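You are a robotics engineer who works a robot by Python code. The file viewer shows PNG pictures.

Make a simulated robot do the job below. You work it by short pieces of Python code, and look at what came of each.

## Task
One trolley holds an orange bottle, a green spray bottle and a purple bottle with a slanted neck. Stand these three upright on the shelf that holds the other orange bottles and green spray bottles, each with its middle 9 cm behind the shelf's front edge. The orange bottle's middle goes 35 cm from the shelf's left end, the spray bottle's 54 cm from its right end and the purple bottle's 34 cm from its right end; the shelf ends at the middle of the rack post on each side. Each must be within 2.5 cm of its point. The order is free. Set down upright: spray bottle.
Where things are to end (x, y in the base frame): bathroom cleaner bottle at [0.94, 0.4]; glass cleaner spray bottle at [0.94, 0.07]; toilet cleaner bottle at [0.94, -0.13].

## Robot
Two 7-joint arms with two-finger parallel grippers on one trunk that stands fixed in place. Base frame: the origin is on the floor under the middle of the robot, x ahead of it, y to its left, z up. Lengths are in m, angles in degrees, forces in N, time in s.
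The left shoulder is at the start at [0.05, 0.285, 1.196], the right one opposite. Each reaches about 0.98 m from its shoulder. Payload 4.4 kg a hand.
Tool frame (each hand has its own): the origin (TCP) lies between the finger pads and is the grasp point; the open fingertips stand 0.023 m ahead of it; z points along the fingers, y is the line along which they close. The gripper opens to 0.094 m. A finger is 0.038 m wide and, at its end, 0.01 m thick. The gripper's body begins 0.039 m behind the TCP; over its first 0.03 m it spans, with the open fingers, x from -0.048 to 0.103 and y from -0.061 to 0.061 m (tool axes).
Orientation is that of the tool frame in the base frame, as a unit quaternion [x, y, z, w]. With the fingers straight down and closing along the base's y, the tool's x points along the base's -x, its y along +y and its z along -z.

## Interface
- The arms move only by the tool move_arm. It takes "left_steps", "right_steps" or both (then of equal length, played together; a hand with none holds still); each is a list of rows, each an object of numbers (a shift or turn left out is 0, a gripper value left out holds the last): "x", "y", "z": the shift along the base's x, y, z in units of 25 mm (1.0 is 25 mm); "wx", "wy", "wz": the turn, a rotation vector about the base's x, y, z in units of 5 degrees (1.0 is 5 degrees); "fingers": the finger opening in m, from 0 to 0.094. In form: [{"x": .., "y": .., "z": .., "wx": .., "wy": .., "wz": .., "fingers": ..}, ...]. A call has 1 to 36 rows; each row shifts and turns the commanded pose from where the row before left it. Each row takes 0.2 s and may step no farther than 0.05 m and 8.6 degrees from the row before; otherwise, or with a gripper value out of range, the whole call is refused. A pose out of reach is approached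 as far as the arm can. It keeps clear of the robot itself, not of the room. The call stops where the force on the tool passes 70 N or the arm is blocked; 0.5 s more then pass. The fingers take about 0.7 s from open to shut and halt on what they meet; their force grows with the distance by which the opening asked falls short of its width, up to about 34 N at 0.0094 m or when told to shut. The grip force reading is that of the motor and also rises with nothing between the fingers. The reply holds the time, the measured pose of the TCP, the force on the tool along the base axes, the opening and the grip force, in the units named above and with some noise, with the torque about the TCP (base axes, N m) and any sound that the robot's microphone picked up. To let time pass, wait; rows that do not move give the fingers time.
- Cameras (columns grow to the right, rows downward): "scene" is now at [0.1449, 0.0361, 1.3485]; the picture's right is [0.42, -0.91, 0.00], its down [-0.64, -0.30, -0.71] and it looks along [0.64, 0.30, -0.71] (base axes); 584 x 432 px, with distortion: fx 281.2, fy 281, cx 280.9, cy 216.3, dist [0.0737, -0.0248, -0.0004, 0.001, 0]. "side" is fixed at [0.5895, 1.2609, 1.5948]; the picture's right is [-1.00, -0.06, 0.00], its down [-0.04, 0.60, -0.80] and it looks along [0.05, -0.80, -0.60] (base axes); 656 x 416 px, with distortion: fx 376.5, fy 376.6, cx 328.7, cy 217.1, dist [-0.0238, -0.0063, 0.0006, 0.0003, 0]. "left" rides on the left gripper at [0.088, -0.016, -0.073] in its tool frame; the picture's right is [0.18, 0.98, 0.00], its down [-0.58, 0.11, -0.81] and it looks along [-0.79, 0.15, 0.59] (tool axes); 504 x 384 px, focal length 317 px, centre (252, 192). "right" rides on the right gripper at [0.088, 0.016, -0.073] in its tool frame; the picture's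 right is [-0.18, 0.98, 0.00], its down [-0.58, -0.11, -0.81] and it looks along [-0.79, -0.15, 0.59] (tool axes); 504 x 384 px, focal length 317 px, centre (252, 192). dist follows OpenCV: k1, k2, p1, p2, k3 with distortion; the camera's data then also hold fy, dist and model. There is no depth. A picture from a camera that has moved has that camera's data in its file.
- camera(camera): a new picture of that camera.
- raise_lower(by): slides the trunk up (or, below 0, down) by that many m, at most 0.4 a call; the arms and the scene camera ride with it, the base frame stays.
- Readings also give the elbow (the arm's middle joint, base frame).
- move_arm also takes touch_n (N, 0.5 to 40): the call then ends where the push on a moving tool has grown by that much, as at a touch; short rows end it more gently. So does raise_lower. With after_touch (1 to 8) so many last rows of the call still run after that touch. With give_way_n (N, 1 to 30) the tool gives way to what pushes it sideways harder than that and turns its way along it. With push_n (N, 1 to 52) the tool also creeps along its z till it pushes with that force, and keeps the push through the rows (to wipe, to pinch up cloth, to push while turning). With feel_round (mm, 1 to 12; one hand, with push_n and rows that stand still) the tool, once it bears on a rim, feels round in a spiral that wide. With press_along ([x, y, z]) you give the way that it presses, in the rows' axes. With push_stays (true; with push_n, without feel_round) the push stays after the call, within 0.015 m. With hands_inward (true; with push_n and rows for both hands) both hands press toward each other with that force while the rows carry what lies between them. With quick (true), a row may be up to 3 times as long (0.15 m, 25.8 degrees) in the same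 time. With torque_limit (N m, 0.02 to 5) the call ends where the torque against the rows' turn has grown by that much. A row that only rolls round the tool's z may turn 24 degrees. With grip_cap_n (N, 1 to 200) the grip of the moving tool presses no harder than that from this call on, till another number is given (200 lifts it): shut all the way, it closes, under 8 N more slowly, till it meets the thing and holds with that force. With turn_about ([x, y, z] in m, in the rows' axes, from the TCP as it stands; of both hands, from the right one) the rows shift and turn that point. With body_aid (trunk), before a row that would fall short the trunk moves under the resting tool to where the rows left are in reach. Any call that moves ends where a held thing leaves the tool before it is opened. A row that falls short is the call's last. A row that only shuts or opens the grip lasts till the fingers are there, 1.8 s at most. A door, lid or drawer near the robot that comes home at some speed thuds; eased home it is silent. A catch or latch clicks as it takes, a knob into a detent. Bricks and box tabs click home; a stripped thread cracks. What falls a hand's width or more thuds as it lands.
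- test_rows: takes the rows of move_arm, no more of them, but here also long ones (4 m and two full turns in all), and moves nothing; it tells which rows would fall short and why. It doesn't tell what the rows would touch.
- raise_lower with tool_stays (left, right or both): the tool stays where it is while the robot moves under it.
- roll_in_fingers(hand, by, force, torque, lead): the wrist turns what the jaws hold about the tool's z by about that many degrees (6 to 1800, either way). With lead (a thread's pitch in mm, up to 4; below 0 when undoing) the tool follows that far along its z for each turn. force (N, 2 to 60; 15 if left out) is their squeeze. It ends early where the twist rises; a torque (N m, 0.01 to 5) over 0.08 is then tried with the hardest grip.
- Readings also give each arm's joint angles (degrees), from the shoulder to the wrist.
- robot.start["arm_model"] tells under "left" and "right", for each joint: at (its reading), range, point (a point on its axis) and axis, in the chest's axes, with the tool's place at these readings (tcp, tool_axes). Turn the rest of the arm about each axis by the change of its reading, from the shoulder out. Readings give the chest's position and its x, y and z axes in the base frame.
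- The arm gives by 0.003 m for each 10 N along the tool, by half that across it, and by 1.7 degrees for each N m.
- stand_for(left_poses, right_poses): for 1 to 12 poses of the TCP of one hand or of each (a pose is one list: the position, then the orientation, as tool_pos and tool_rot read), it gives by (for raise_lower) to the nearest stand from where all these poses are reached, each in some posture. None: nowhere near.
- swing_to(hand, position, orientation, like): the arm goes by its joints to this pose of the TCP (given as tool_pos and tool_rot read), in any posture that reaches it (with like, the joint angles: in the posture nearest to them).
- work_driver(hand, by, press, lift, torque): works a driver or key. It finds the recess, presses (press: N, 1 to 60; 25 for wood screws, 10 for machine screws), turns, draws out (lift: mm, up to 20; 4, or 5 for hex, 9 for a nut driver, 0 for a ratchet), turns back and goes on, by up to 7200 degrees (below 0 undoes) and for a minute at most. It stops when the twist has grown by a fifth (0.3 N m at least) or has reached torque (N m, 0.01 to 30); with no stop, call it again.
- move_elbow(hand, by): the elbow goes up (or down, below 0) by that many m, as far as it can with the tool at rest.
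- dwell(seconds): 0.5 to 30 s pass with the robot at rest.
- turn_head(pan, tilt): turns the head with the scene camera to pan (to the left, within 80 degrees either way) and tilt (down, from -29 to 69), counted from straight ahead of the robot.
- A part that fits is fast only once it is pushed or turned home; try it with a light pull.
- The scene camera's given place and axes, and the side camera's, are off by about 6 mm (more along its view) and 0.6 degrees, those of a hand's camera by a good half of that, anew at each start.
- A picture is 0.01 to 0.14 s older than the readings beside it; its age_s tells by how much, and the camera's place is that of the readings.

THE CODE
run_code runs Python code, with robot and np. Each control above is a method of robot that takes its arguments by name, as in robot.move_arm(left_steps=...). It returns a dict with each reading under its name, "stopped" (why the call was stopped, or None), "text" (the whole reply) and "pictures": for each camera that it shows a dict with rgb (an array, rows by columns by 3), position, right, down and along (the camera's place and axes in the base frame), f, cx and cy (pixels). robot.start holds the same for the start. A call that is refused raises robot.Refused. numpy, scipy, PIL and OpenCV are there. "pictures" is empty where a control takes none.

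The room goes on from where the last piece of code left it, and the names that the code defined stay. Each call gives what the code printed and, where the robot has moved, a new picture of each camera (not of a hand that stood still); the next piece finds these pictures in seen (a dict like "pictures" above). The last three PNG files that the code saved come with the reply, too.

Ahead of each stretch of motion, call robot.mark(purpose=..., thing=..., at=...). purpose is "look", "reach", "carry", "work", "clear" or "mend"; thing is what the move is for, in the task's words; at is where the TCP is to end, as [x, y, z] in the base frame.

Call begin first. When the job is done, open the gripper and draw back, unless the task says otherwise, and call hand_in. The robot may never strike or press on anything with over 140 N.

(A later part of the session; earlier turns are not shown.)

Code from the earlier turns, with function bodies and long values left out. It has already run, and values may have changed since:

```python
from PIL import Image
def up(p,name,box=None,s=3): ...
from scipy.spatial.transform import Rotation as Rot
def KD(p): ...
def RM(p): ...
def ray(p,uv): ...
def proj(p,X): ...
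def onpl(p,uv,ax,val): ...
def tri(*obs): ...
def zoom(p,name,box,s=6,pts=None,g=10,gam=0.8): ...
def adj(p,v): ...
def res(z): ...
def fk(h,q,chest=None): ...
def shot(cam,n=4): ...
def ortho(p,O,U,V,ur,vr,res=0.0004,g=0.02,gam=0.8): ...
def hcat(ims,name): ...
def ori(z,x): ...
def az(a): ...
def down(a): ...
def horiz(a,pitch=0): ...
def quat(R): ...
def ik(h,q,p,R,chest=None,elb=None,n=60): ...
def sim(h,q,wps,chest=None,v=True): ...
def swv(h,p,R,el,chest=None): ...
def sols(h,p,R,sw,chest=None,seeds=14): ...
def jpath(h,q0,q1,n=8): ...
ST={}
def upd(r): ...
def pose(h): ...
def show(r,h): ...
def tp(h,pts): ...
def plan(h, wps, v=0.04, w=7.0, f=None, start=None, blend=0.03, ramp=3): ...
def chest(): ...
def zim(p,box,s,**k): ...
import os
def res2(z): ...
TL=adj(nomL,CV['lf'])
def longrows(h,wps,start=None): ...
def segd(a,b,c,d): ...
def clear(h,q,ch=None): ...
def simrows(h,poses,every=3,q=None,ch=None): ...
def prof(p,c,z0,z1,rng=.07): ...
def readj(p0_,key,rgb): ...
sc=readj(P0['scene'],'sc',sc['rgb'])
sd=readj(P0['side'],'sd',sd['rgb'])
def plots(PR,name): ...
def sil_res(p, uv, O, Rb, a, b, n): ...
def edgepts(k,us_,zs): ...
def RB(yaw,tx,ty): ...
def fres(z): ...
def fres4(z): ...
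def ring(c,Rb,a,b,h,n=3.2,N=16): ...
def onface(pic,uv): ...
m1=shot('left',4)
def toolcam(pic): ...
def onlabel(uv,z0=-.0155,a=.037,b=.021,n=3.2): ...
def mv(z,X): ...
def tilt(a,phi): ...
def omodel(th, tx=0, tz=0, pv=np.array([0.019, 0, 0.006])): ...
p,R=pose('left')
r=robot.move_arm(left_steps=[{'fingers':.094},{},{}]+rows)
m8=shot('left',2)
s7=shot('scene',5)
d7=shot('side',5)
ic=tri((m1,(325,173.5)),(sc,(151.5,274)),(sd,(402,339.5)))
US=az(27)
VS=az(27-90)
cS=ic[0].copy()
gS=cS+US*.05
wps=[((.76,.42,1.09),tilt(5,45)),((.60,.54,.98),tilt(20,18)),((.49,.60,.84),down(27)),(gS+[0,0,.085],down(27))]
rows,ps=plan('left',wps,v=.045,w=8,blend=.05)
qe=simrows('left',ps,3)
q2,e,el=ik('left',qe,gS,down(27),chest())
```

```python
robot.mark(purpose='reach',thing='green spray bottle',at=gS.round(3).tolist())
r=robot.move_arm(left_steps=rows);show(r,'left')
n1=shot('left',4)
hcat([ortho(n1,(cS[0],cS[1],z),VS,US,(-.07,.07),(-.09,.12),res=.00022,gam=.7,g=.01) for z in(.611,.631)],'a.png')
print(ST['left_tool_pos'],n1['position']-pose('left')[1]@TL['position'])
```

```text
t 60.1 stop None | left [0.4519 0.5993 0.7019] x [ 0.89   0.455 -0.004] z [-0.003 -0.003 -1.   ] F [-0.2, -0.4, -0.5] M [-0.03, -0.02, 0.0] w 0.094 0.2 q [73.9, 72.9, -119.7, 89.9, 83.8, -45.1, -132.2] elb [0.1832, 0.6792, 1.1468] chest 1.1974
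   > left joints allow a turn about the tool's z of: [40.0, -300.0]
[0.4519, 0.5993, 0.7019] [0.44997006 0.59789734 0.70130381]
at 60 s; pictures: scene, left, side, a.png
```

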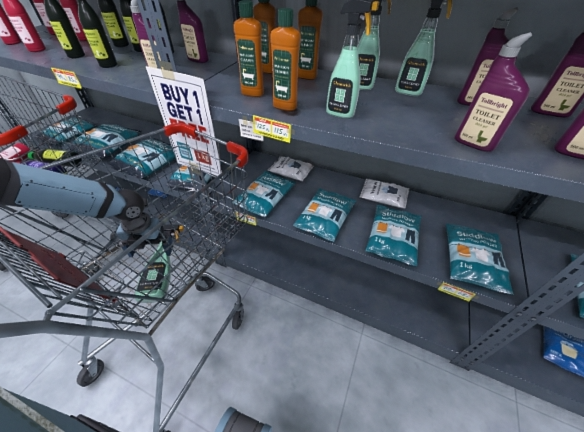

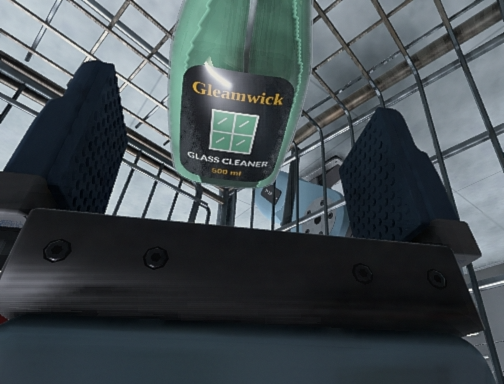

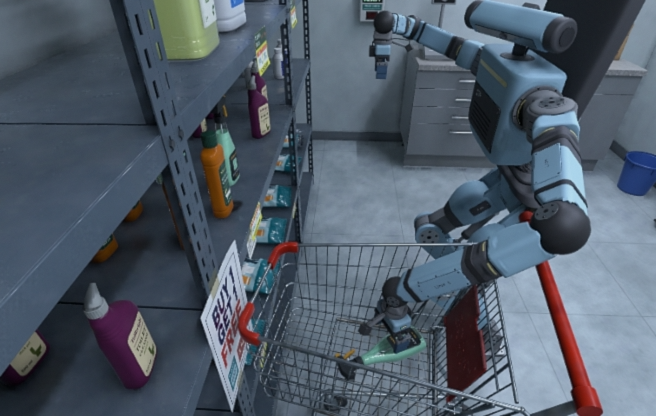

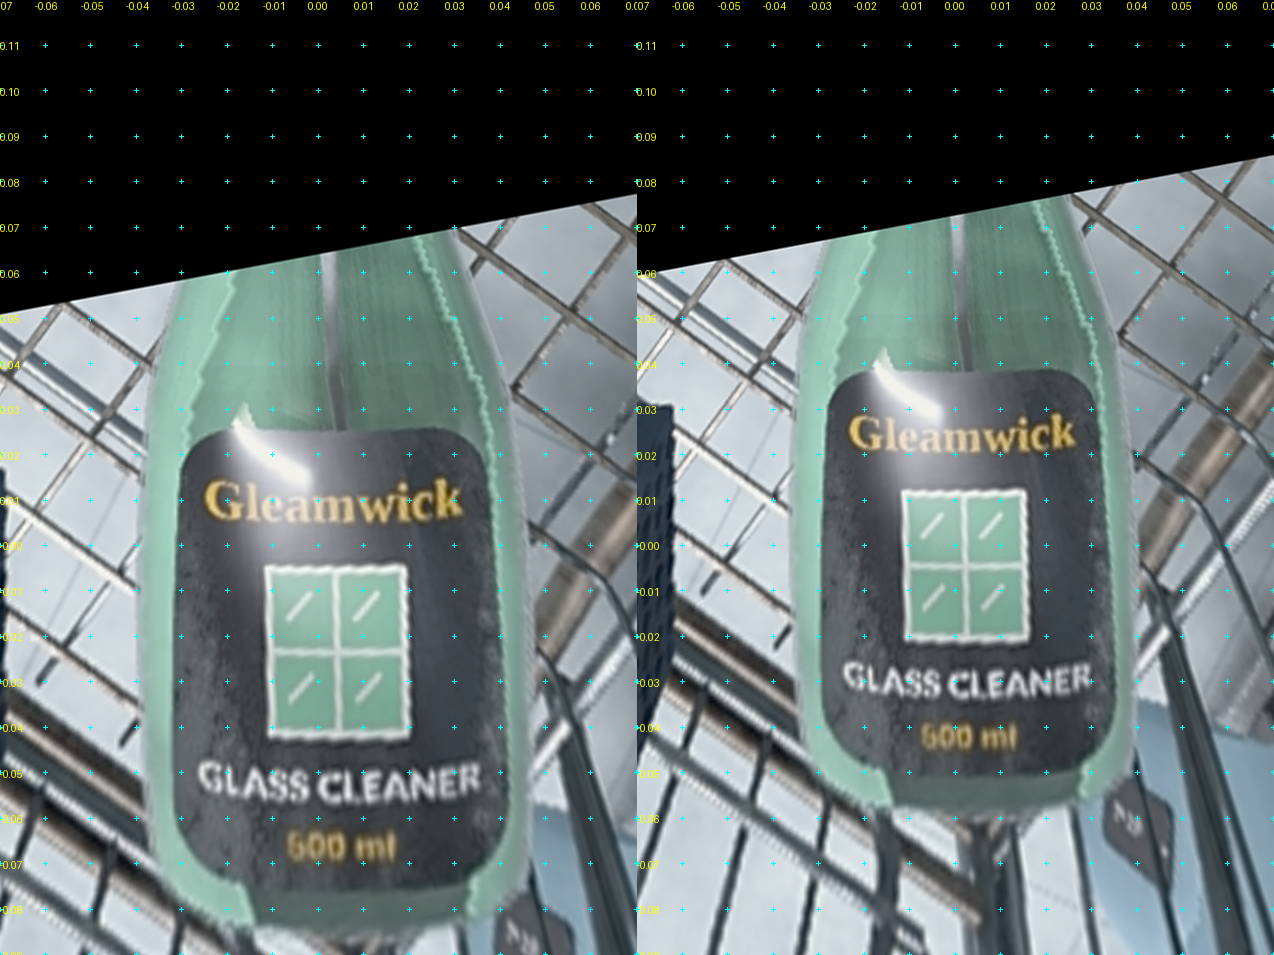

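```python
def fresh(pic):
    Rt=RM(pic).T@RM(TL);pt=pic['position']-Rt@TL['position']
    ST['left_tool_pos']=pt.tolist();ST['left_tool_rot']=quat(Rt);return pt
print(fresh(n1))
gS=cS+US*.041+VS*.0023;gS[2]=.616;print(gS)
rows,ps=plan('left',[(gS+[0,0,.045],down(28.3)),(gS,down(28.3))],v=.018,blend=.008)
print(len(rows),robot.test_rows(left_steps=rows)['text'])
r=robot.move_arm(left_steps=rows);show(r,'left')
n2=shot('left',2);Image.fromarray(n2['rgb']).save('a.png');print(fresh(n2))
if r['stopped'] is None and np.abs(r['left_contact_force']).max()<3:
    r=robot.move_arm(left_steps=[{'fingers':0.0}]);show(r,'left')
```

```text
[0.44994918 0.5978767  0.70133782]
[0.44507545 0.5949643  0.616     ]
7 every row is in reach
t 61.8 stop None | left [0.4443 0.5975 0.615 ] x [0.88  0.475 0.005] z [ 0.002  0.007 -1.   ] F [0.2, 0.4, -0.1] M [-0.02, -0.03, 0.01] w 0.094 0.1 q [64.4, 64.6, -120.9, 79.7, 85.4, -35.2, -130.7] elb [0.2201, 0.6557, 1.1044] chest 1.1996
   > left joints allow a turn about the tool's z of: [40.0, -300.0]
[0.44475199 0.59627901 0.61484037]
t 63.0 stop None | left [0.4444 0.5973 0.6153] x [0.88  0.475 0.005] z [ 0.002  0.007 -1.   ] F [0.0, -0.2, 0.6] M [-0.07, 0.05, -0.04] w 0.0801 34.0 q [64.5, 64.6, -120.9, 79.7, 85.3, -35.2, -130.5] elb [0.2201, 0.6557, 1.1044] chest 1.1996
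   > left joints allow a turn about the tool's z of: [40.0, -300.0]
at 63 s; pictures: scene, left, side, a.png
```

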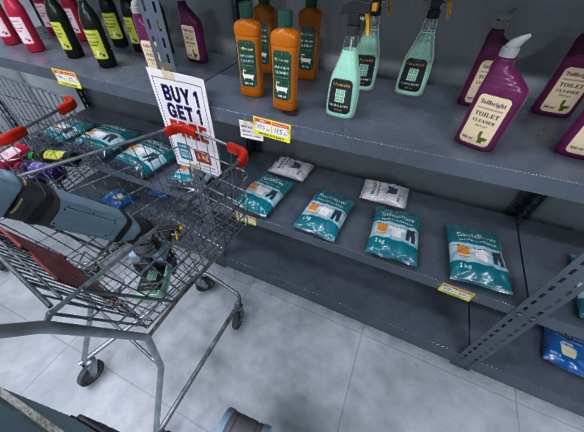

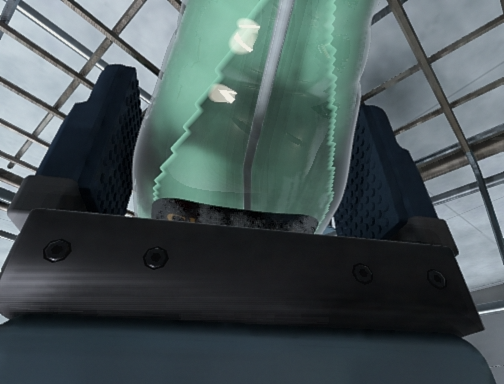

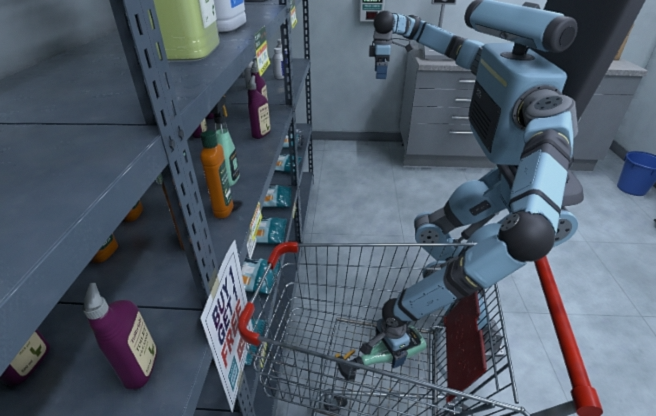

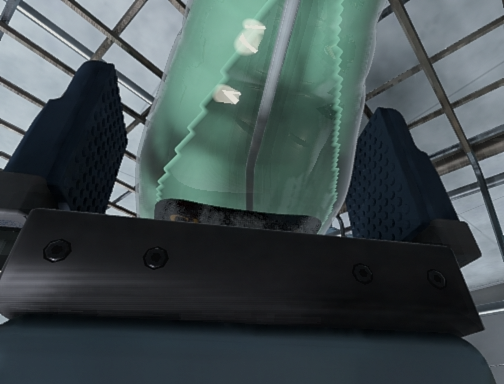

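```python
n3=shot('left',2)
robot.mark(purpose='carry',thing='green spray bottle',at=[.933,.067,1.055])
r=robot.move_arm(left_steps=[{'z':.15},{'z':.35},{'z':.45},{'z':.3},{},{}]);show(r,'left')
n4=shot('left',2);s8=shot('scene',3);d8=shot('side',3)
hcat([zim(n3,(90,0,430,240),2.3,gam=.6,g=20),zim(n4,(90,0,430,240),2.3,gam=.6,g=20)],'a.png')
hcat([zim(s8,(100,200,200,310),7),zim(d8,(325,290,445,400),7)],'b.png');os.remove('_t.png')
```

```text
t 64.6 stop None | left [0.4453 0.5978 0.648 ] x [0.88  0.475 0.003] z [ 0.     0.006 -1.   ] F [0.6, -0.5, -5.1] M [0.08, -0.12, -0.03] w 0.0801 33.6 q [67.4, 68.0, -119.9, 84.1, 83.5, -38.9, -129.9] elb [0.2066, 0.669, 1.1222] chest 1.1996
   > left joints allow a turn about the tool's z of: [40.0, -300.0]
at 65 s; pictures: scene, left, side, a.png, b.png
```

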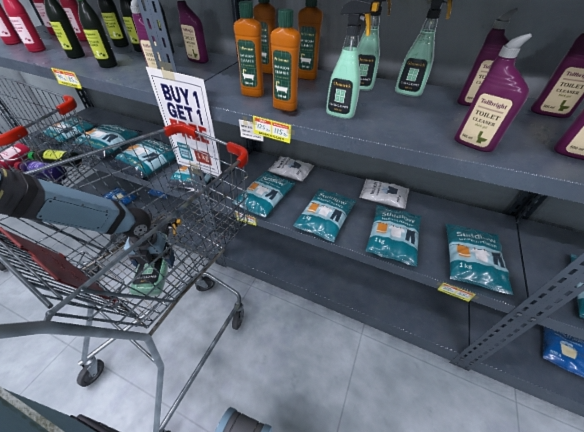

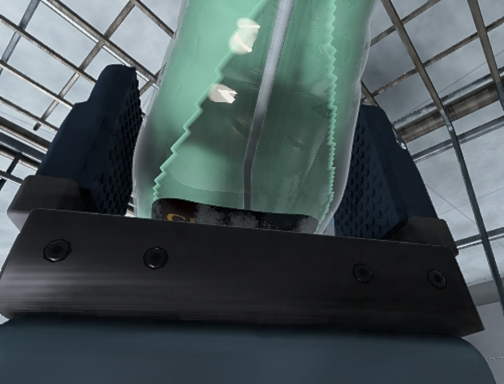

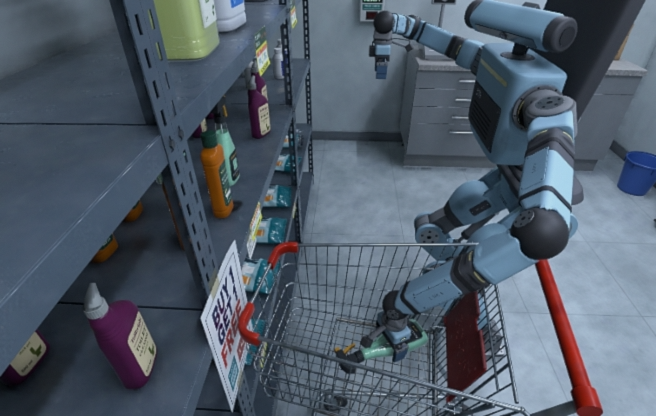

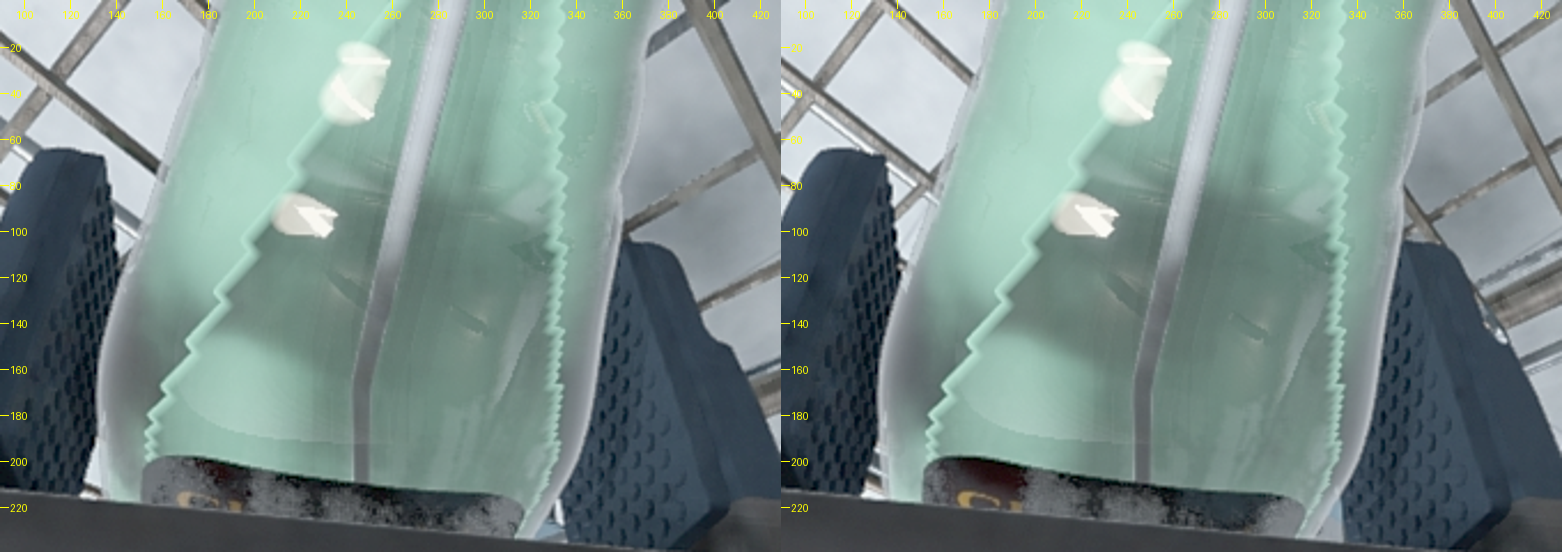

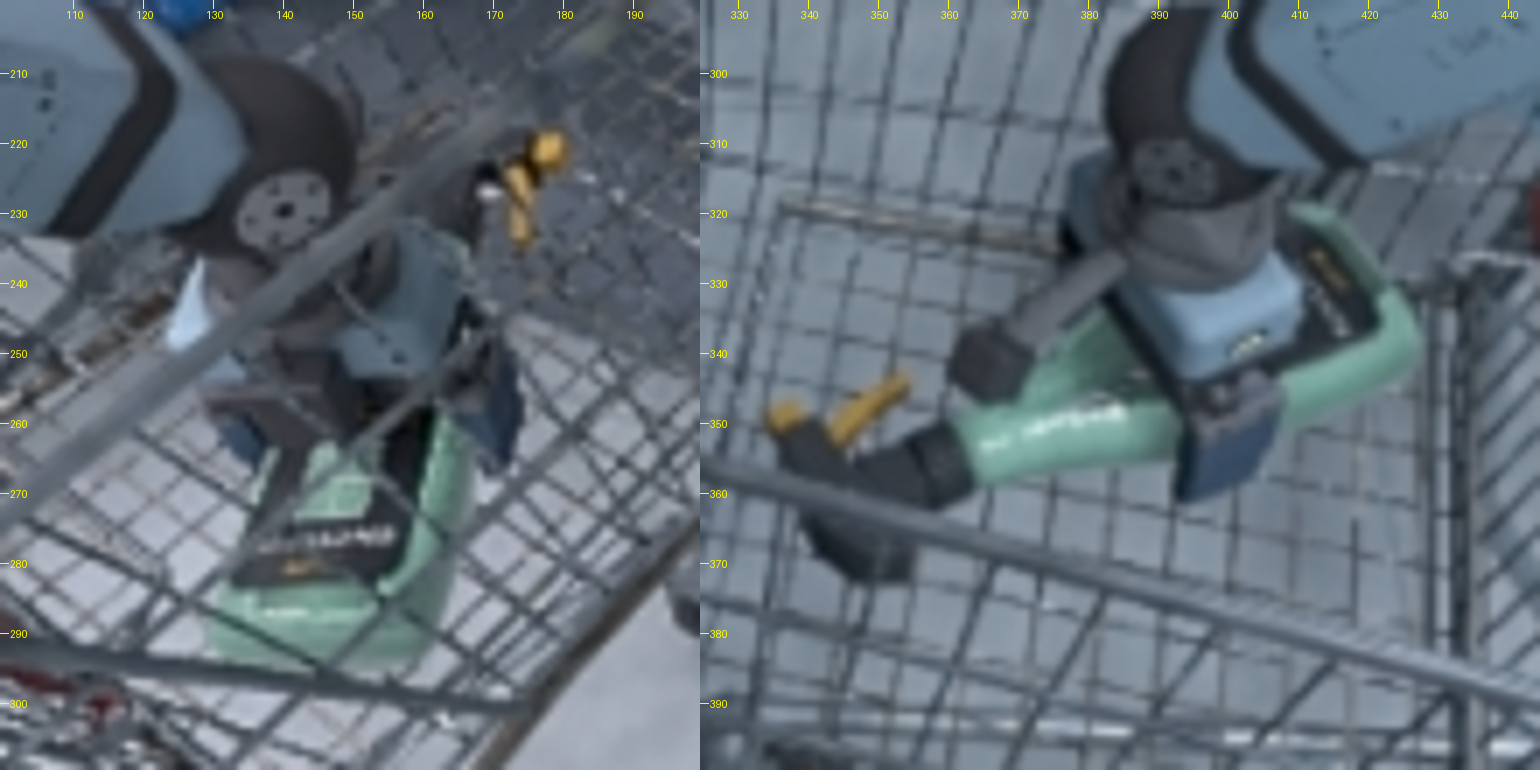

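```python
fresh(n4)
wps=[((.48,.60,.74),tilt(28,15)),((.57,.60,.86),tilt(24,50)),((.65,.57,1.0),horiz(4,2))]
rows,ps=plan('left',wps,v=.032,w=5.5,blend=.04,ramp=4)
qe=simrows('left',ps,2);print(len(rows),robot.test_rows(left_steps=rows)['text'])
```

```text
0 [0.448 0.599 0.654] [  68.   69. -120.   85.   82.  -39. -129.] 0.000 [0.2  0.67 1.13] {'upper': ('handle', 0.081), 'fore': ('rimB', 0.065), 'hand': ('wallR2', 0.061)}
2 [0.461 0.599 0.69 ] [  72.   72. -120.   90.   73.  -39. -122.] 0.000 [0.19 0.68 1.14] {'upper': ('handle', 0.091), 'fore': ('rimB', 0.075), 'hand': ('wallR1', 0.067)}
4 [0.485 0.6   0.741] [  76.   76. -118.   96.   59.  -41. -112.] 0.000 [0.16 0.69 1.16] {'upper': ('handle', 0.104), 'fore': ('rimR', 0.075), 'hand': ('wallR1', 0.065)}
6 [0.511 0.6   0.781] [  77.   78. -116.  100.   46.  -41. -104.] 0.000 [0.15 0.69 1.17] {'upper': ('handle', 0.111), 'fore': ('rimR', 0.068), 'hand': ('rimR', 0.06)}
8 [0.538 0.6   0.817] [  78.   79. -113.  102.   32.  -42.  -95.] 0.000 [0.15 0.69 1.17] {'upper': ('handle', 0.114), 'fore': ('rimR', 0.067), 'hand': ('rimR', 0.058)}
10 [0.563 0.599 0.853] [  78.   79. -111.  104.   19.  -42.  -87.] 0.000 [0.14 0.69 1.17] {'upper': ('handle', 0.115), 'fore': ('rimR', 0.069), 'hand': ('rimR', 0.06)}
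12 [0.586 0.594 0.888] [  77.   80. -109.  105.    6.  -41.  -80.] 0.000 [0.14 0.7  1.17] {'upper': ('handle', 0.116), 'fore': ('rimR', 0.075), 'hand': ('rimR', 0.066)}
14 [0.606 0.587 0.922] [  77.   80. -106.  105.   -7.  -38.  -73.] 0.000 [0.14 0.7  1.17] {'upper': ('handle', 0.117), 'fore': ('rimR', 0.083), 'hand': ('rimR', 0.075)}
16 [0.625 0.579 0.957] [  76.   80. -103.  104.  -22.  -36.  -63.] 0.000 [0.14 0.7  1.17] {'upper': ('handle', 0.116), 'fore': ('rimR', 0.092), 'hand': ('rimR', 0.084)}
18 [0.643 0.573 0.987] [  75.   79. -101.  102.  -36.  -35.  -54.] 0.000 [0.15 0.69 1.17] {'upper': ('handle', 0.113), 'fore': ('rimR', 0.101), 'hand': ('rimR', 0.093)}
20 [0.65 0.57 1.  ] [ 74.  79. -99. 101. -42. -35. -50.] 0.000 [0.15 0.69 1.17] {'upper': ('handle', 0.112), 'fore': ('handle', 0.104), 'hand': ('rimR', 0.098)}
21 every row is in reach
at 65 s; pictures: scene, side
```

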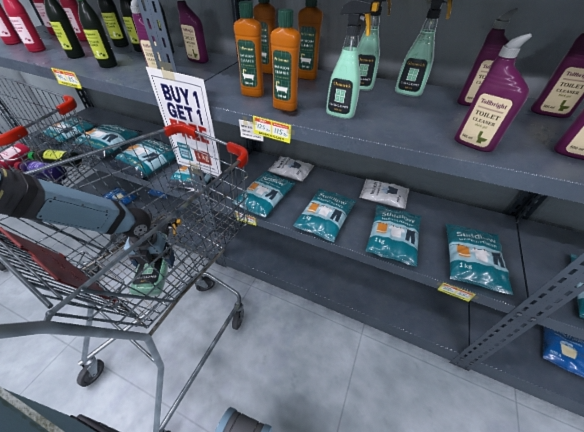

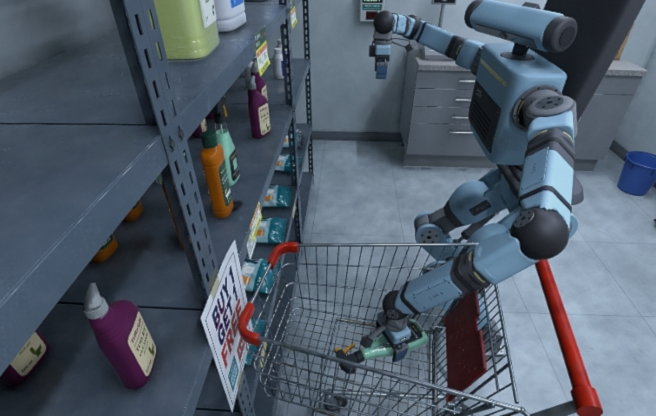

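```python
r=robot.move_arm(left_steps=rows);show(r,'left')
n5=shot('left',2);s9=shot('scene',4);d9=shot('side',4);print(fresh(n5))
def smodel(th=2.0,tx=0,tz=0):
    P=[]
    for h,a,b in [(.006,.04,.02),(.06,.043,.022),(.10,.038,.021),(.20,.015,.015),(.22,.015,.015)]:
        t=np.linspace(0,2*np.pi,16,endpoint=False);n=3 if a>.02 else 2
        P.append(np.c_[np.full(16,h-.103),a*np.sign(np.sin(t))*np.abs(np.sin(t))**(2/n),.005+b*np.sign(np.cos(t))*np.abs(np.cos(t))**(2/n)])
    P=np.vstack(P+[[[.168,0,.005],[.154,.04,.005]]]);pv=np.array([-.019,0,.005])
    return Rot.from_rotvec([0,np.radians(th),0]).apply(P-pv)+pv+[tx,0,tz]
MS=smodel()
hcat([zim(n4,(90,0,430,240),2.3,gam=.6,g=20),zim(n5,(90,0,430,240),2.3,gam=.6,g=20)],'a.png')
def around(pic,P,s):
    uv=proj(pic,P);lo=np.floor(uv.min(0)-14).astype(int);hi=np.ceil(uv.max(0)+14).astype(int);return zim(pic,(max(lo[0],0),max(lo[1],0),hi[0],hi[1]),s,pts=uv)
hcat([around(s9,tp('left',MS),6),around(d9,tp('left',MS),7)],'b.png');os.remove('_t.png')
```

```text
t 69.7 stop None | left [0.6501 0.5687 0.9995] x [0.035 0.008 0.999] z [ 0.997  0.072 -0.036] F [-0.3, 0.0, -5.3] M [0.04, 0.05, 0.01] w 0.0801 33.8 q [76.3, 78.7, -101.1, 101.7, -41.2, -35.3, -50.0] elb [0.1505, 0.692, 1.1663] chest 1.1953
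   > left joints allow a turn about the tool's z of: [130.0, -230.0]
[0.65013469 0.56986923 0.99865231]
at 70 s; pictures: scene, left, side, a.png, b.png
```

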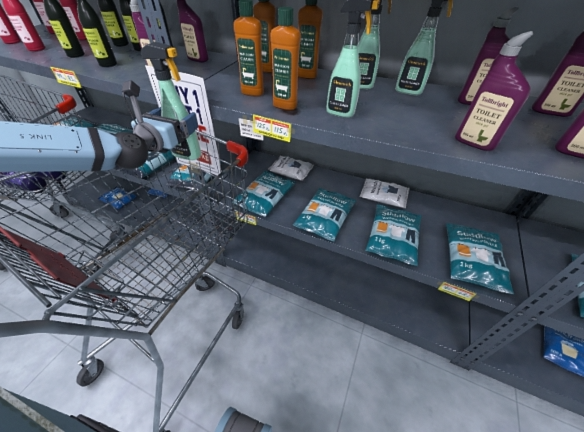

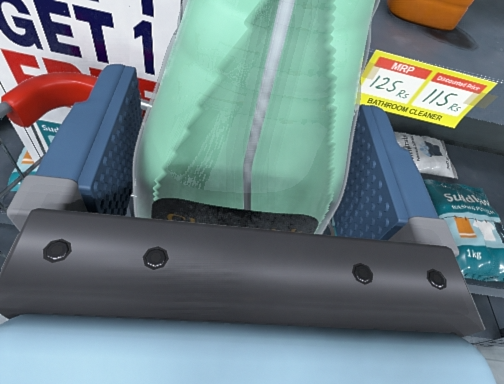

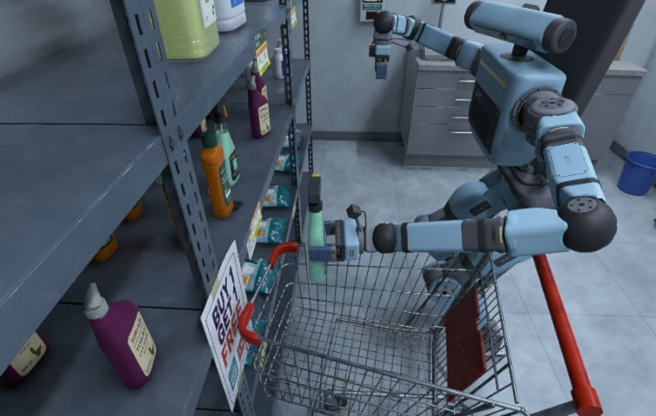

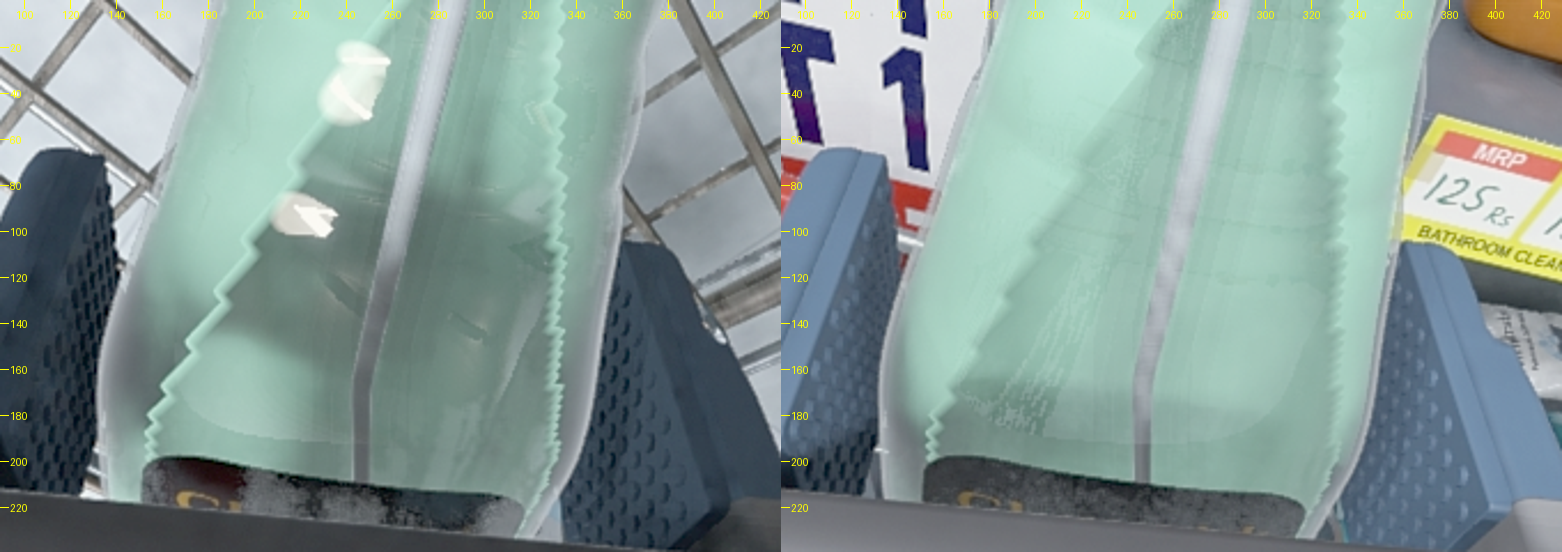

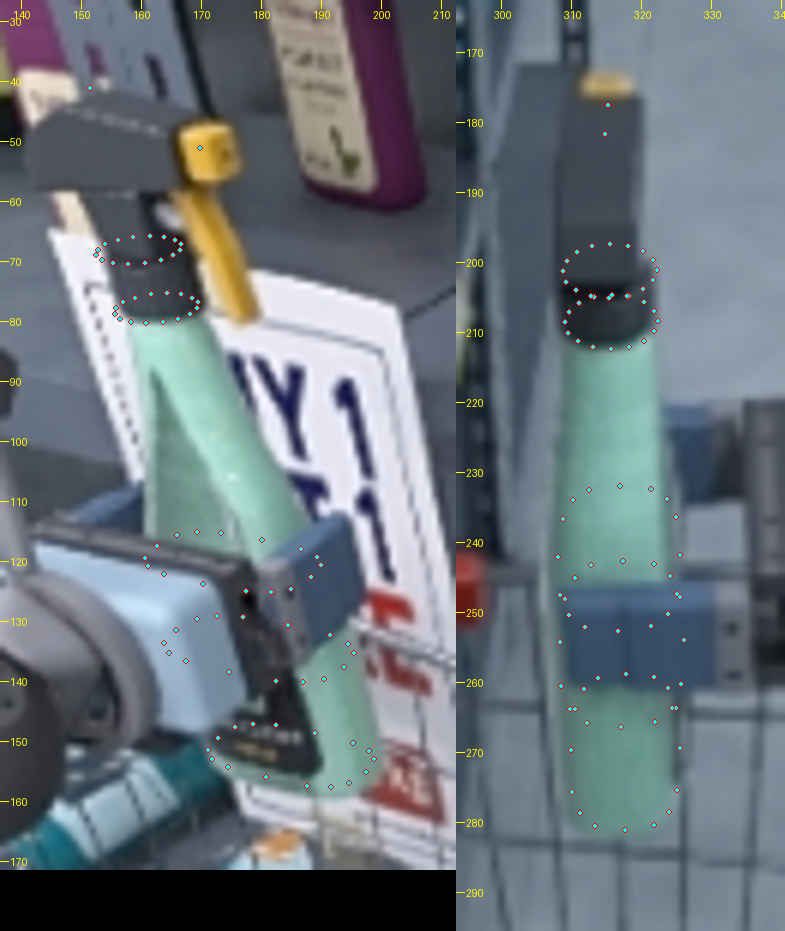

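```python
RS=horiz(0,2);pS=np.array([.935,.067,1.055])
wps=[((.67,.50,1.07),horiz(2,2)),((.73,.20,1.085),RS),((.77,.07,1.075),RS),(pS+[0,0,.018],RS)]
rows,ps=plan('left',wps,v=.034,w=5.5,blend=.035,ramp=4)
qe=simrows('left',ps,2);t_=robot.test_rows(left_steps=rows)['text'];print(len(rows),t_)
if t_=='every row is in reach':
    r=robot.move_arm(left_steps=rows);show(r,'left')
    n6=shot('left',2);s10=shot('scene',4);d10=shot('side',4);print(fresh(n6))
    hcat([around(s10,tp('left',MS),6),around(d10,tp('left',MS),7)],'b.png');os.remove('_t.png')
```

```text
0 [0.652 0.564 1.005] [  77.   79. -101.  102.  -40.  -35.  -51.] 0.000 [0.15 0.69 1.17] {'upper': ('handle', 0.111), 'fore': ('handle', 0.105), 'hand': ('rimR', 0.097)}
2 [0.66  0.535 1.033] [  80.   77. -101.  105.  -32.  -36.  -59.] 0.000 [0.16 0.69 1.17] {'upper': ('handle', 0.116), 'fore': ('rimR', 0.115), 'hand': ('rimR', 0.107)}
4 [0.673 0.482 1.066] [  84.   74. -101.  108.  -23.  -39.  -69.] 0.000 [0.19 0.68 1.18] {'upper': ('handle', 0.124), 'fore': ('rimR', 0.132), 'hand': ('rimR', 0.124)}
6 [0.686 0.418 1.074] [  85.   67. -101.  110.  -18.  -46.  -73.] 0.000 [0.23 0.67 1.18] {'upper': ('handle', 0.13), 'fore': ('rimR', 0.143), 'hand': ('rimR', 0.135)}
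8 [0.7   0.352 1.077] [  86.   60. -101.  110.  -14.  -53.  -75.] 0.000 [0.28 0.64 1.17] {'upper': ('handle', 0.132), 'fore': ('rimR', 0.162), 'hand': ('rimR', 0.16)}
10 [0.713 0.285 1.081] [  86.   52. -100.  109.  -12.  -59.  -77.] 0.000 [0.33 0.6  1.17] {'upper': ('handle', 0.136), 'fore': ('rimR', 0.178), 'hand': ('shelf', 0.178)}
12 [0.727 0.219 1.083] [  86.   43. -100.  105.  -10.  -63.  -79.] 0.000 [0.37 0.56 1.17] {'upper': ('handle', 0.142), 'fore': ('rimR', 0.191), 'hand': ('shelf', 0.168)}
14 [0.744 0.154 1.081] [ 85.  34. -99. 100.  -8. -67. -79.] 0.000 [0.41 0.51 1.16] {'upper': ('handle', 0.149), 'fore': ('rimR', 0.2), 'hand': ('shelf', 0.153)}
16 [0.768 0.095 1.077] [ 85.  26. -98.  92.  -7. -67. -79.] 0.000 [0.44 0.45 1.16] {'upper': ('handle', 0.157), 'fore': ('rimR', 0.206), 'hand': ('shelf', 0.132)}
18 [0.818 0.071 1.075] [ 85.  19. -98.  80.  -7. -62. -79.] 0.000 [0.45 0.41 1.15] {'upper': ('handle', 0.163), 'fore': ('shelf', 0.182), 'hand': ('shelf', 0.097)}
20 [0.884 0.068 1.074] [ 84.  13. -98.  64.  -7. -52. -78.] 0.000 [0.46 0.36 1.15] {'upper': ('handle', 0.169), 'fore': ('shelf', 0.13), 'hand': ('shelf', 0.069)}
22 [0.927 0.067 1.073] [ 84.   8. -98.  52.  -7. -44. -77.] 0.000 [0.47 0.33 1.15] {'upper': ('handle', 0.173), 'fore': ('shelf', 0.103), 'hand': ('shelf', 0.067)}
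23 [0.935 0.067 1.073] [ 84.   7. -98.  49.  -7. -43. -77.] 0.000 [0.47 0.32 1.15] {'upper': ('handle', 0.174), 'fore': ('shelf', 0.099), 'hand': ('shelf', 0.067)}
24 every row is in reach
t 75.0 stop None | left [0.9331 0.0645 1.0738] x [ 0.034 -0.004  0.999] z [ 0.999 -0.001 -0.034] F [1.3, 0.7, -4.3] M [-0.01, 0.04, -0.01] w 0.0801 33.3 q [83.3, 7.0, -96.5, 49.1, -8.2, -43.1, -77.7] elb [0.4669, 0.3161, 1.1495] chest 1.2001
   > left joints allow a turn about the tool's z of: [120.0, -270.0]
[0.93246721 0.0659886  1.07287439]
at 75 s; pictures: scene, left, side, b.png
```

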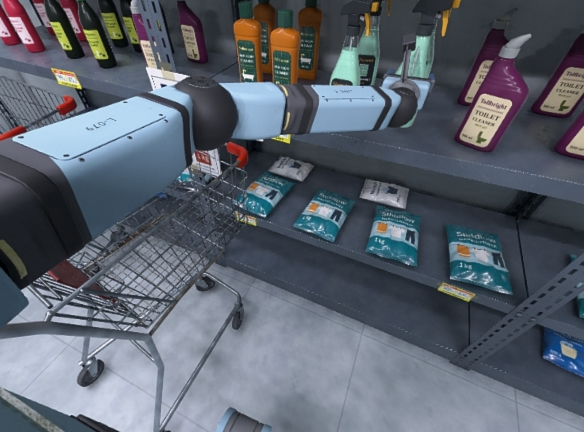

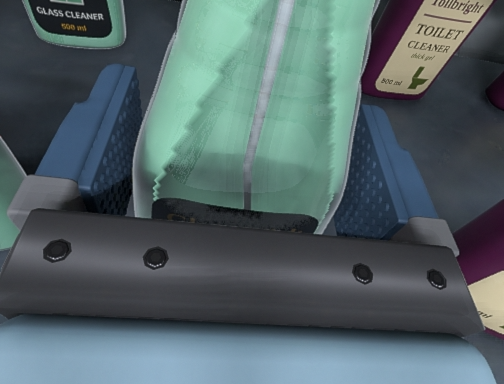

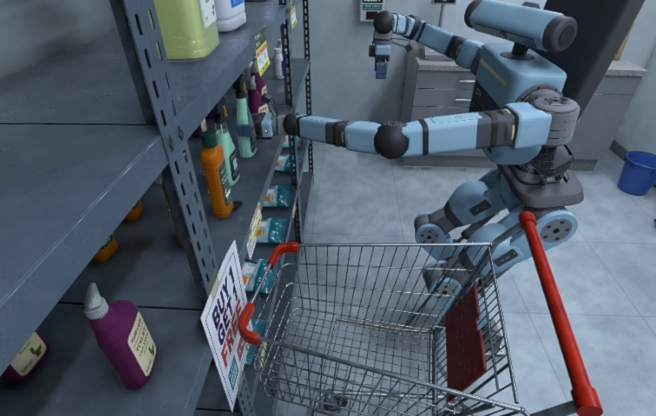

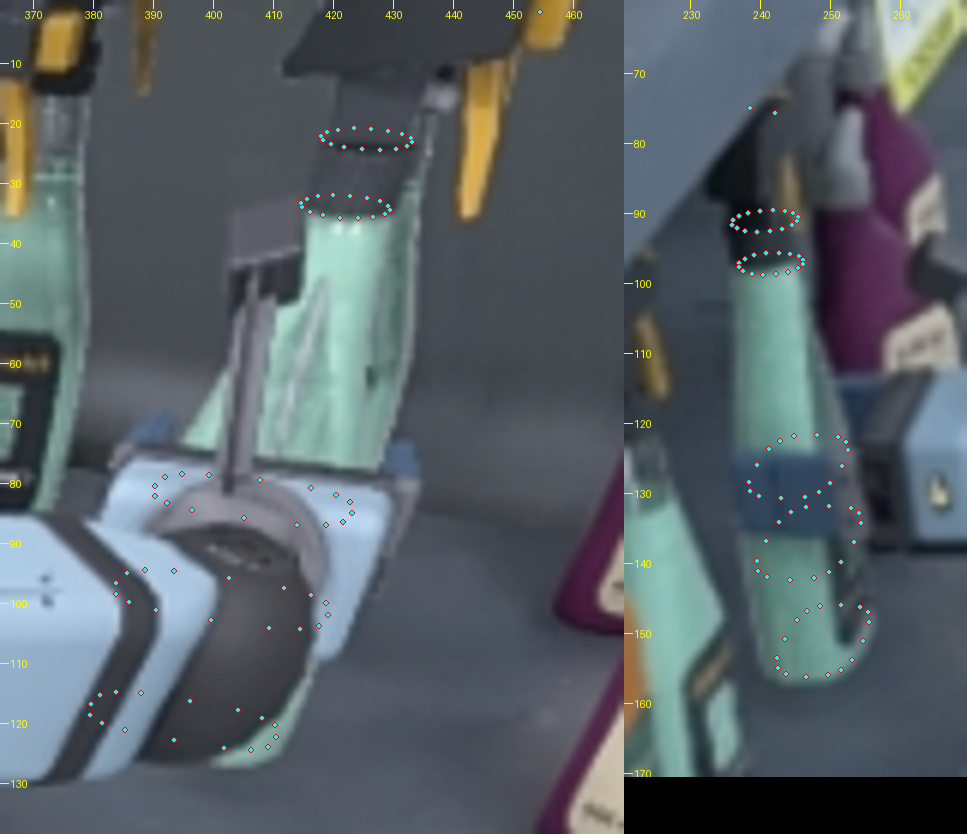

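```python
p,R=pose('left')
rows,ps=plan('left',[(p+[.001,.001,-.008],R),(p+[.001,.001,-.028],R)],v=.004,blend=.002,ramp=1)
r=robot.move_arm(left_steps=rows,touch_n=4.2);show(r,'left')
```

```text
t 77.0 stop stopped in row 7 (left hand): the force on the tool changed by as much as was asked; the commanded pose now lies on the row's line, as far along as the tool got | left [0.935  0.0649 1.0568] x [ 0.031 -0.007  0.999] z [ 1.    -0.001 -0.031] F [0.2, 0.9, -2.5] M [0.03, 0.02, 0.02] w 0.0801 33.9 q [81.9, 6.0, -96.6, 46.9, -10.6, -42.1, -75.8] elb [0.4681, 0.3078, 1.1354] chest 1.2001
   > left joints allow a turn about the tool's z of: [130.0, -280.0]
   > stopped in row 7 (left hand): the force on the tool changed by as much as was asked; the commanded pose now lies on the row's line, as far along as the tool got
at 77 s; pictures: scene, left, side
```

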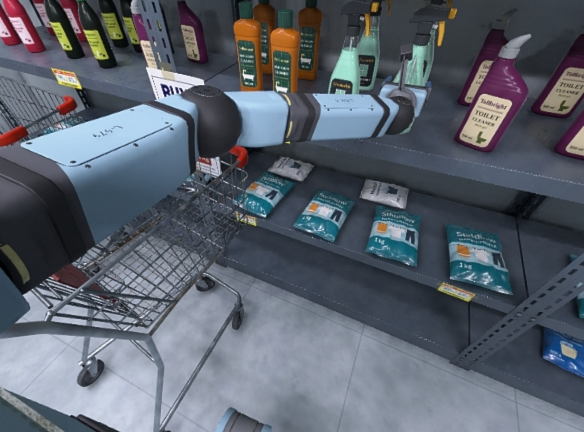

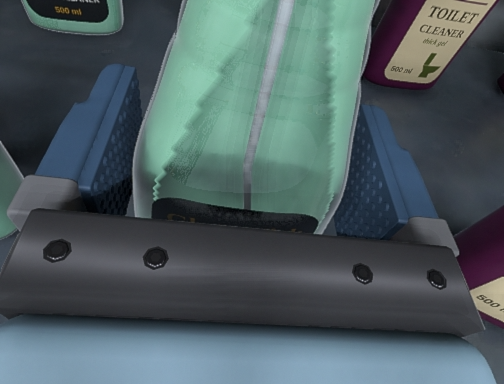

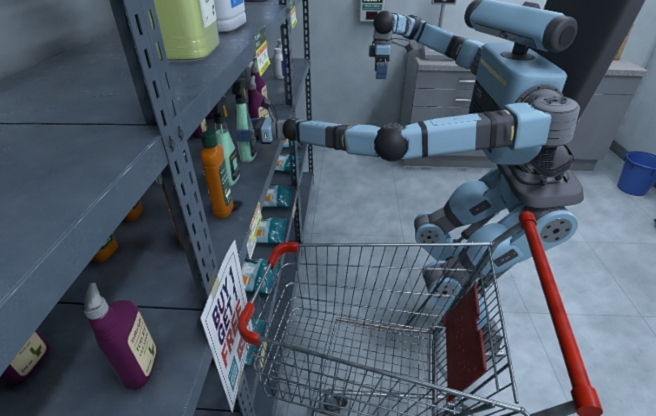

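```python
p,R=pose('left')
robot.mark(purpose='clear',thing='green spray bottle',at=[.70,.22,1.09])
rows,ps=plan('left',[(p+[-.07,0,.014],R)],v=.016,ramp=3)
r=robot.move_arm(left_steps=[{'fingers':.094},{},{}]+rows);show(r,'left')
n7=shot('left',3);fresh(n7);p,R=pose('left')
rows,ps=plan('left',[((.78,.075,1.08),R),((.70,.22,1.09),R)],v=.04,ramp=3)
print(robot.test_rows(left_steps=rows)['text'])
r=robot.move_arm(left_steps=rows);show(r,'left')
Image.fromarray(n7['rgb']).resize((1008,768)).save('a.png')
```

```text
t 80.1 stop None | left [0.8662 0.0665 1.0703] x [ 0.031 -0.007  0.999] z [ 1.    -0.001 -0.031] F [0.4, 0.7, -0.4] M [-0.03, -0.02, 0.0] w 0.0938 0.2 q [82.6, 15.0, -95.9, 68.3, -8.9, -54.3, -79.4] elb [0.4571, 0.3735, 1.1442] chest 1.1989
   > left joints allow a turn about the tool's z of: [130.0, -250.0]
every row is in reach
t 82.3 stop None | left [0.696  0.2191 1.0911] x [ 0.031 -0.006  0.999] z [ 1.     0.    -0.031] F [0.5, 0.6, 0.3] M [0.01, -0.02, 0.0] w 0.0938 0.1 q [85.1, 45.5, -98.3, 110.6, -10.0, -65.9, -80.4] elb [0.3612, 0.5708, 1.1667] chest 1.1967
   > left joints allow a turn about the tool's z of: [130.0, -300.0]
at 82 s; pictures: scene, left, side, a.png
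```

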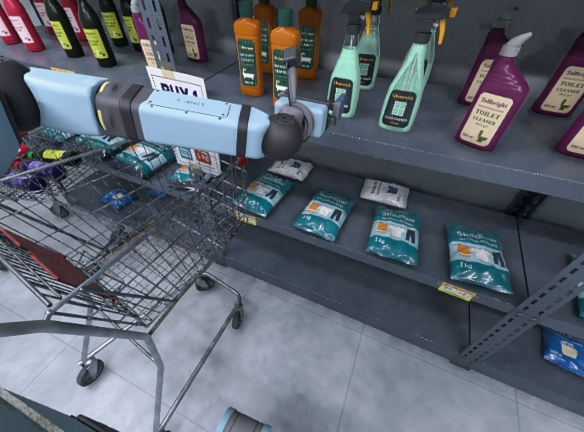

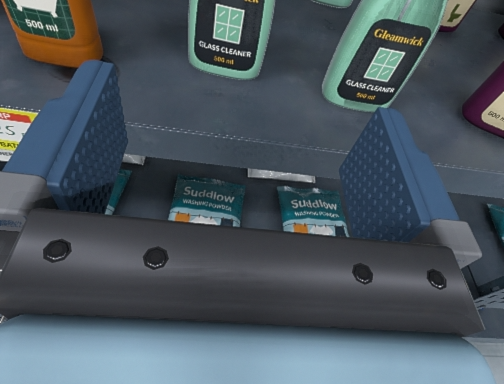

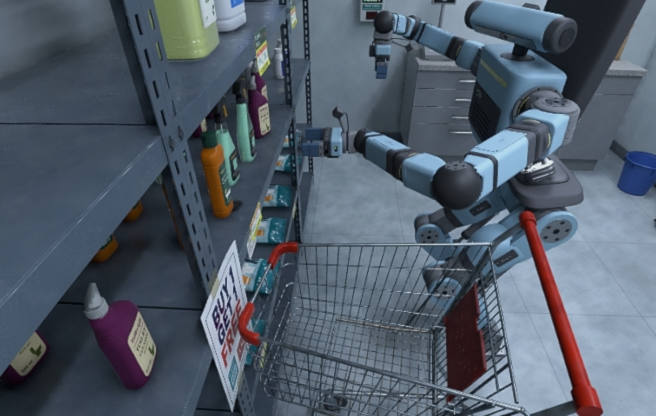

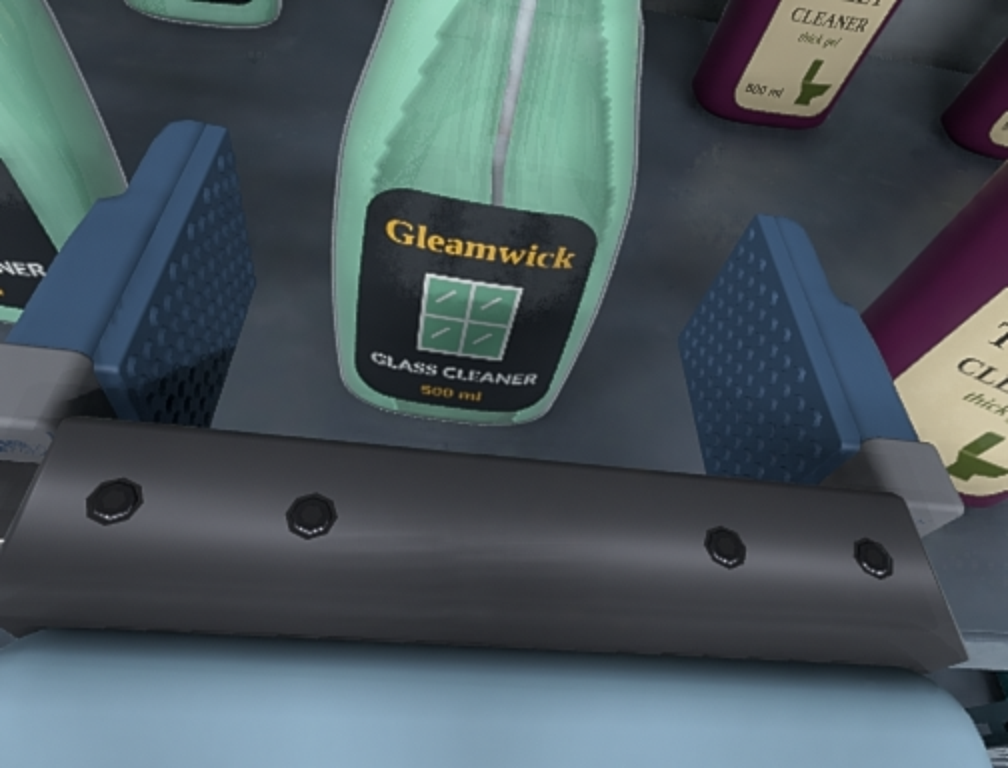

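```python
sF=shot('scene',5);dF=shot('side',5);nF=shot('left',3)
print('spray base front',onpl(n7,(224,210.5),2,.952),onpl(nF,(356,110),2,.952),'orange',onpl(nF,(58,65),2,.952),'edge',onpl(nF,(230,137),2,.95))
I=np.eye(3)
pts=np.r_[ring([.94,.398,.95],I,.036,.02,.002),ring([.94,.067,.95],I,.04,.02,.002),ring([.94,-.133,.95],RB(-22,0,0),.044,.024,.002)]
zoom(sF,'a.png',(220,0,584,170),4.4,pts=proj(sF,pts),g=20)
zoom(nF,'b.png',(0,0,504,180),3,pts=proj(nF,pts),g=20,gam=.7)
df=np.abs(dF['rgb'].astype(int)-sd['rgb'].astype(int)).max(2).clip(0,80)*3
hcat([Image.fromarray(dF['rgb']),Image.fromarray(df.astype(np.uint8)).convert('RGB')],'c.png')
```

```text
spray base front [0.91871364 0.06445392 0.952     ] [0.91736717 0.0683763  0.952     ] orange [0.91535575 0.39474647 0.952     ] edge [0.84875088 0.21459154 0.95      ]
at 82 s; pictures: a.png, b.png, c.png
```

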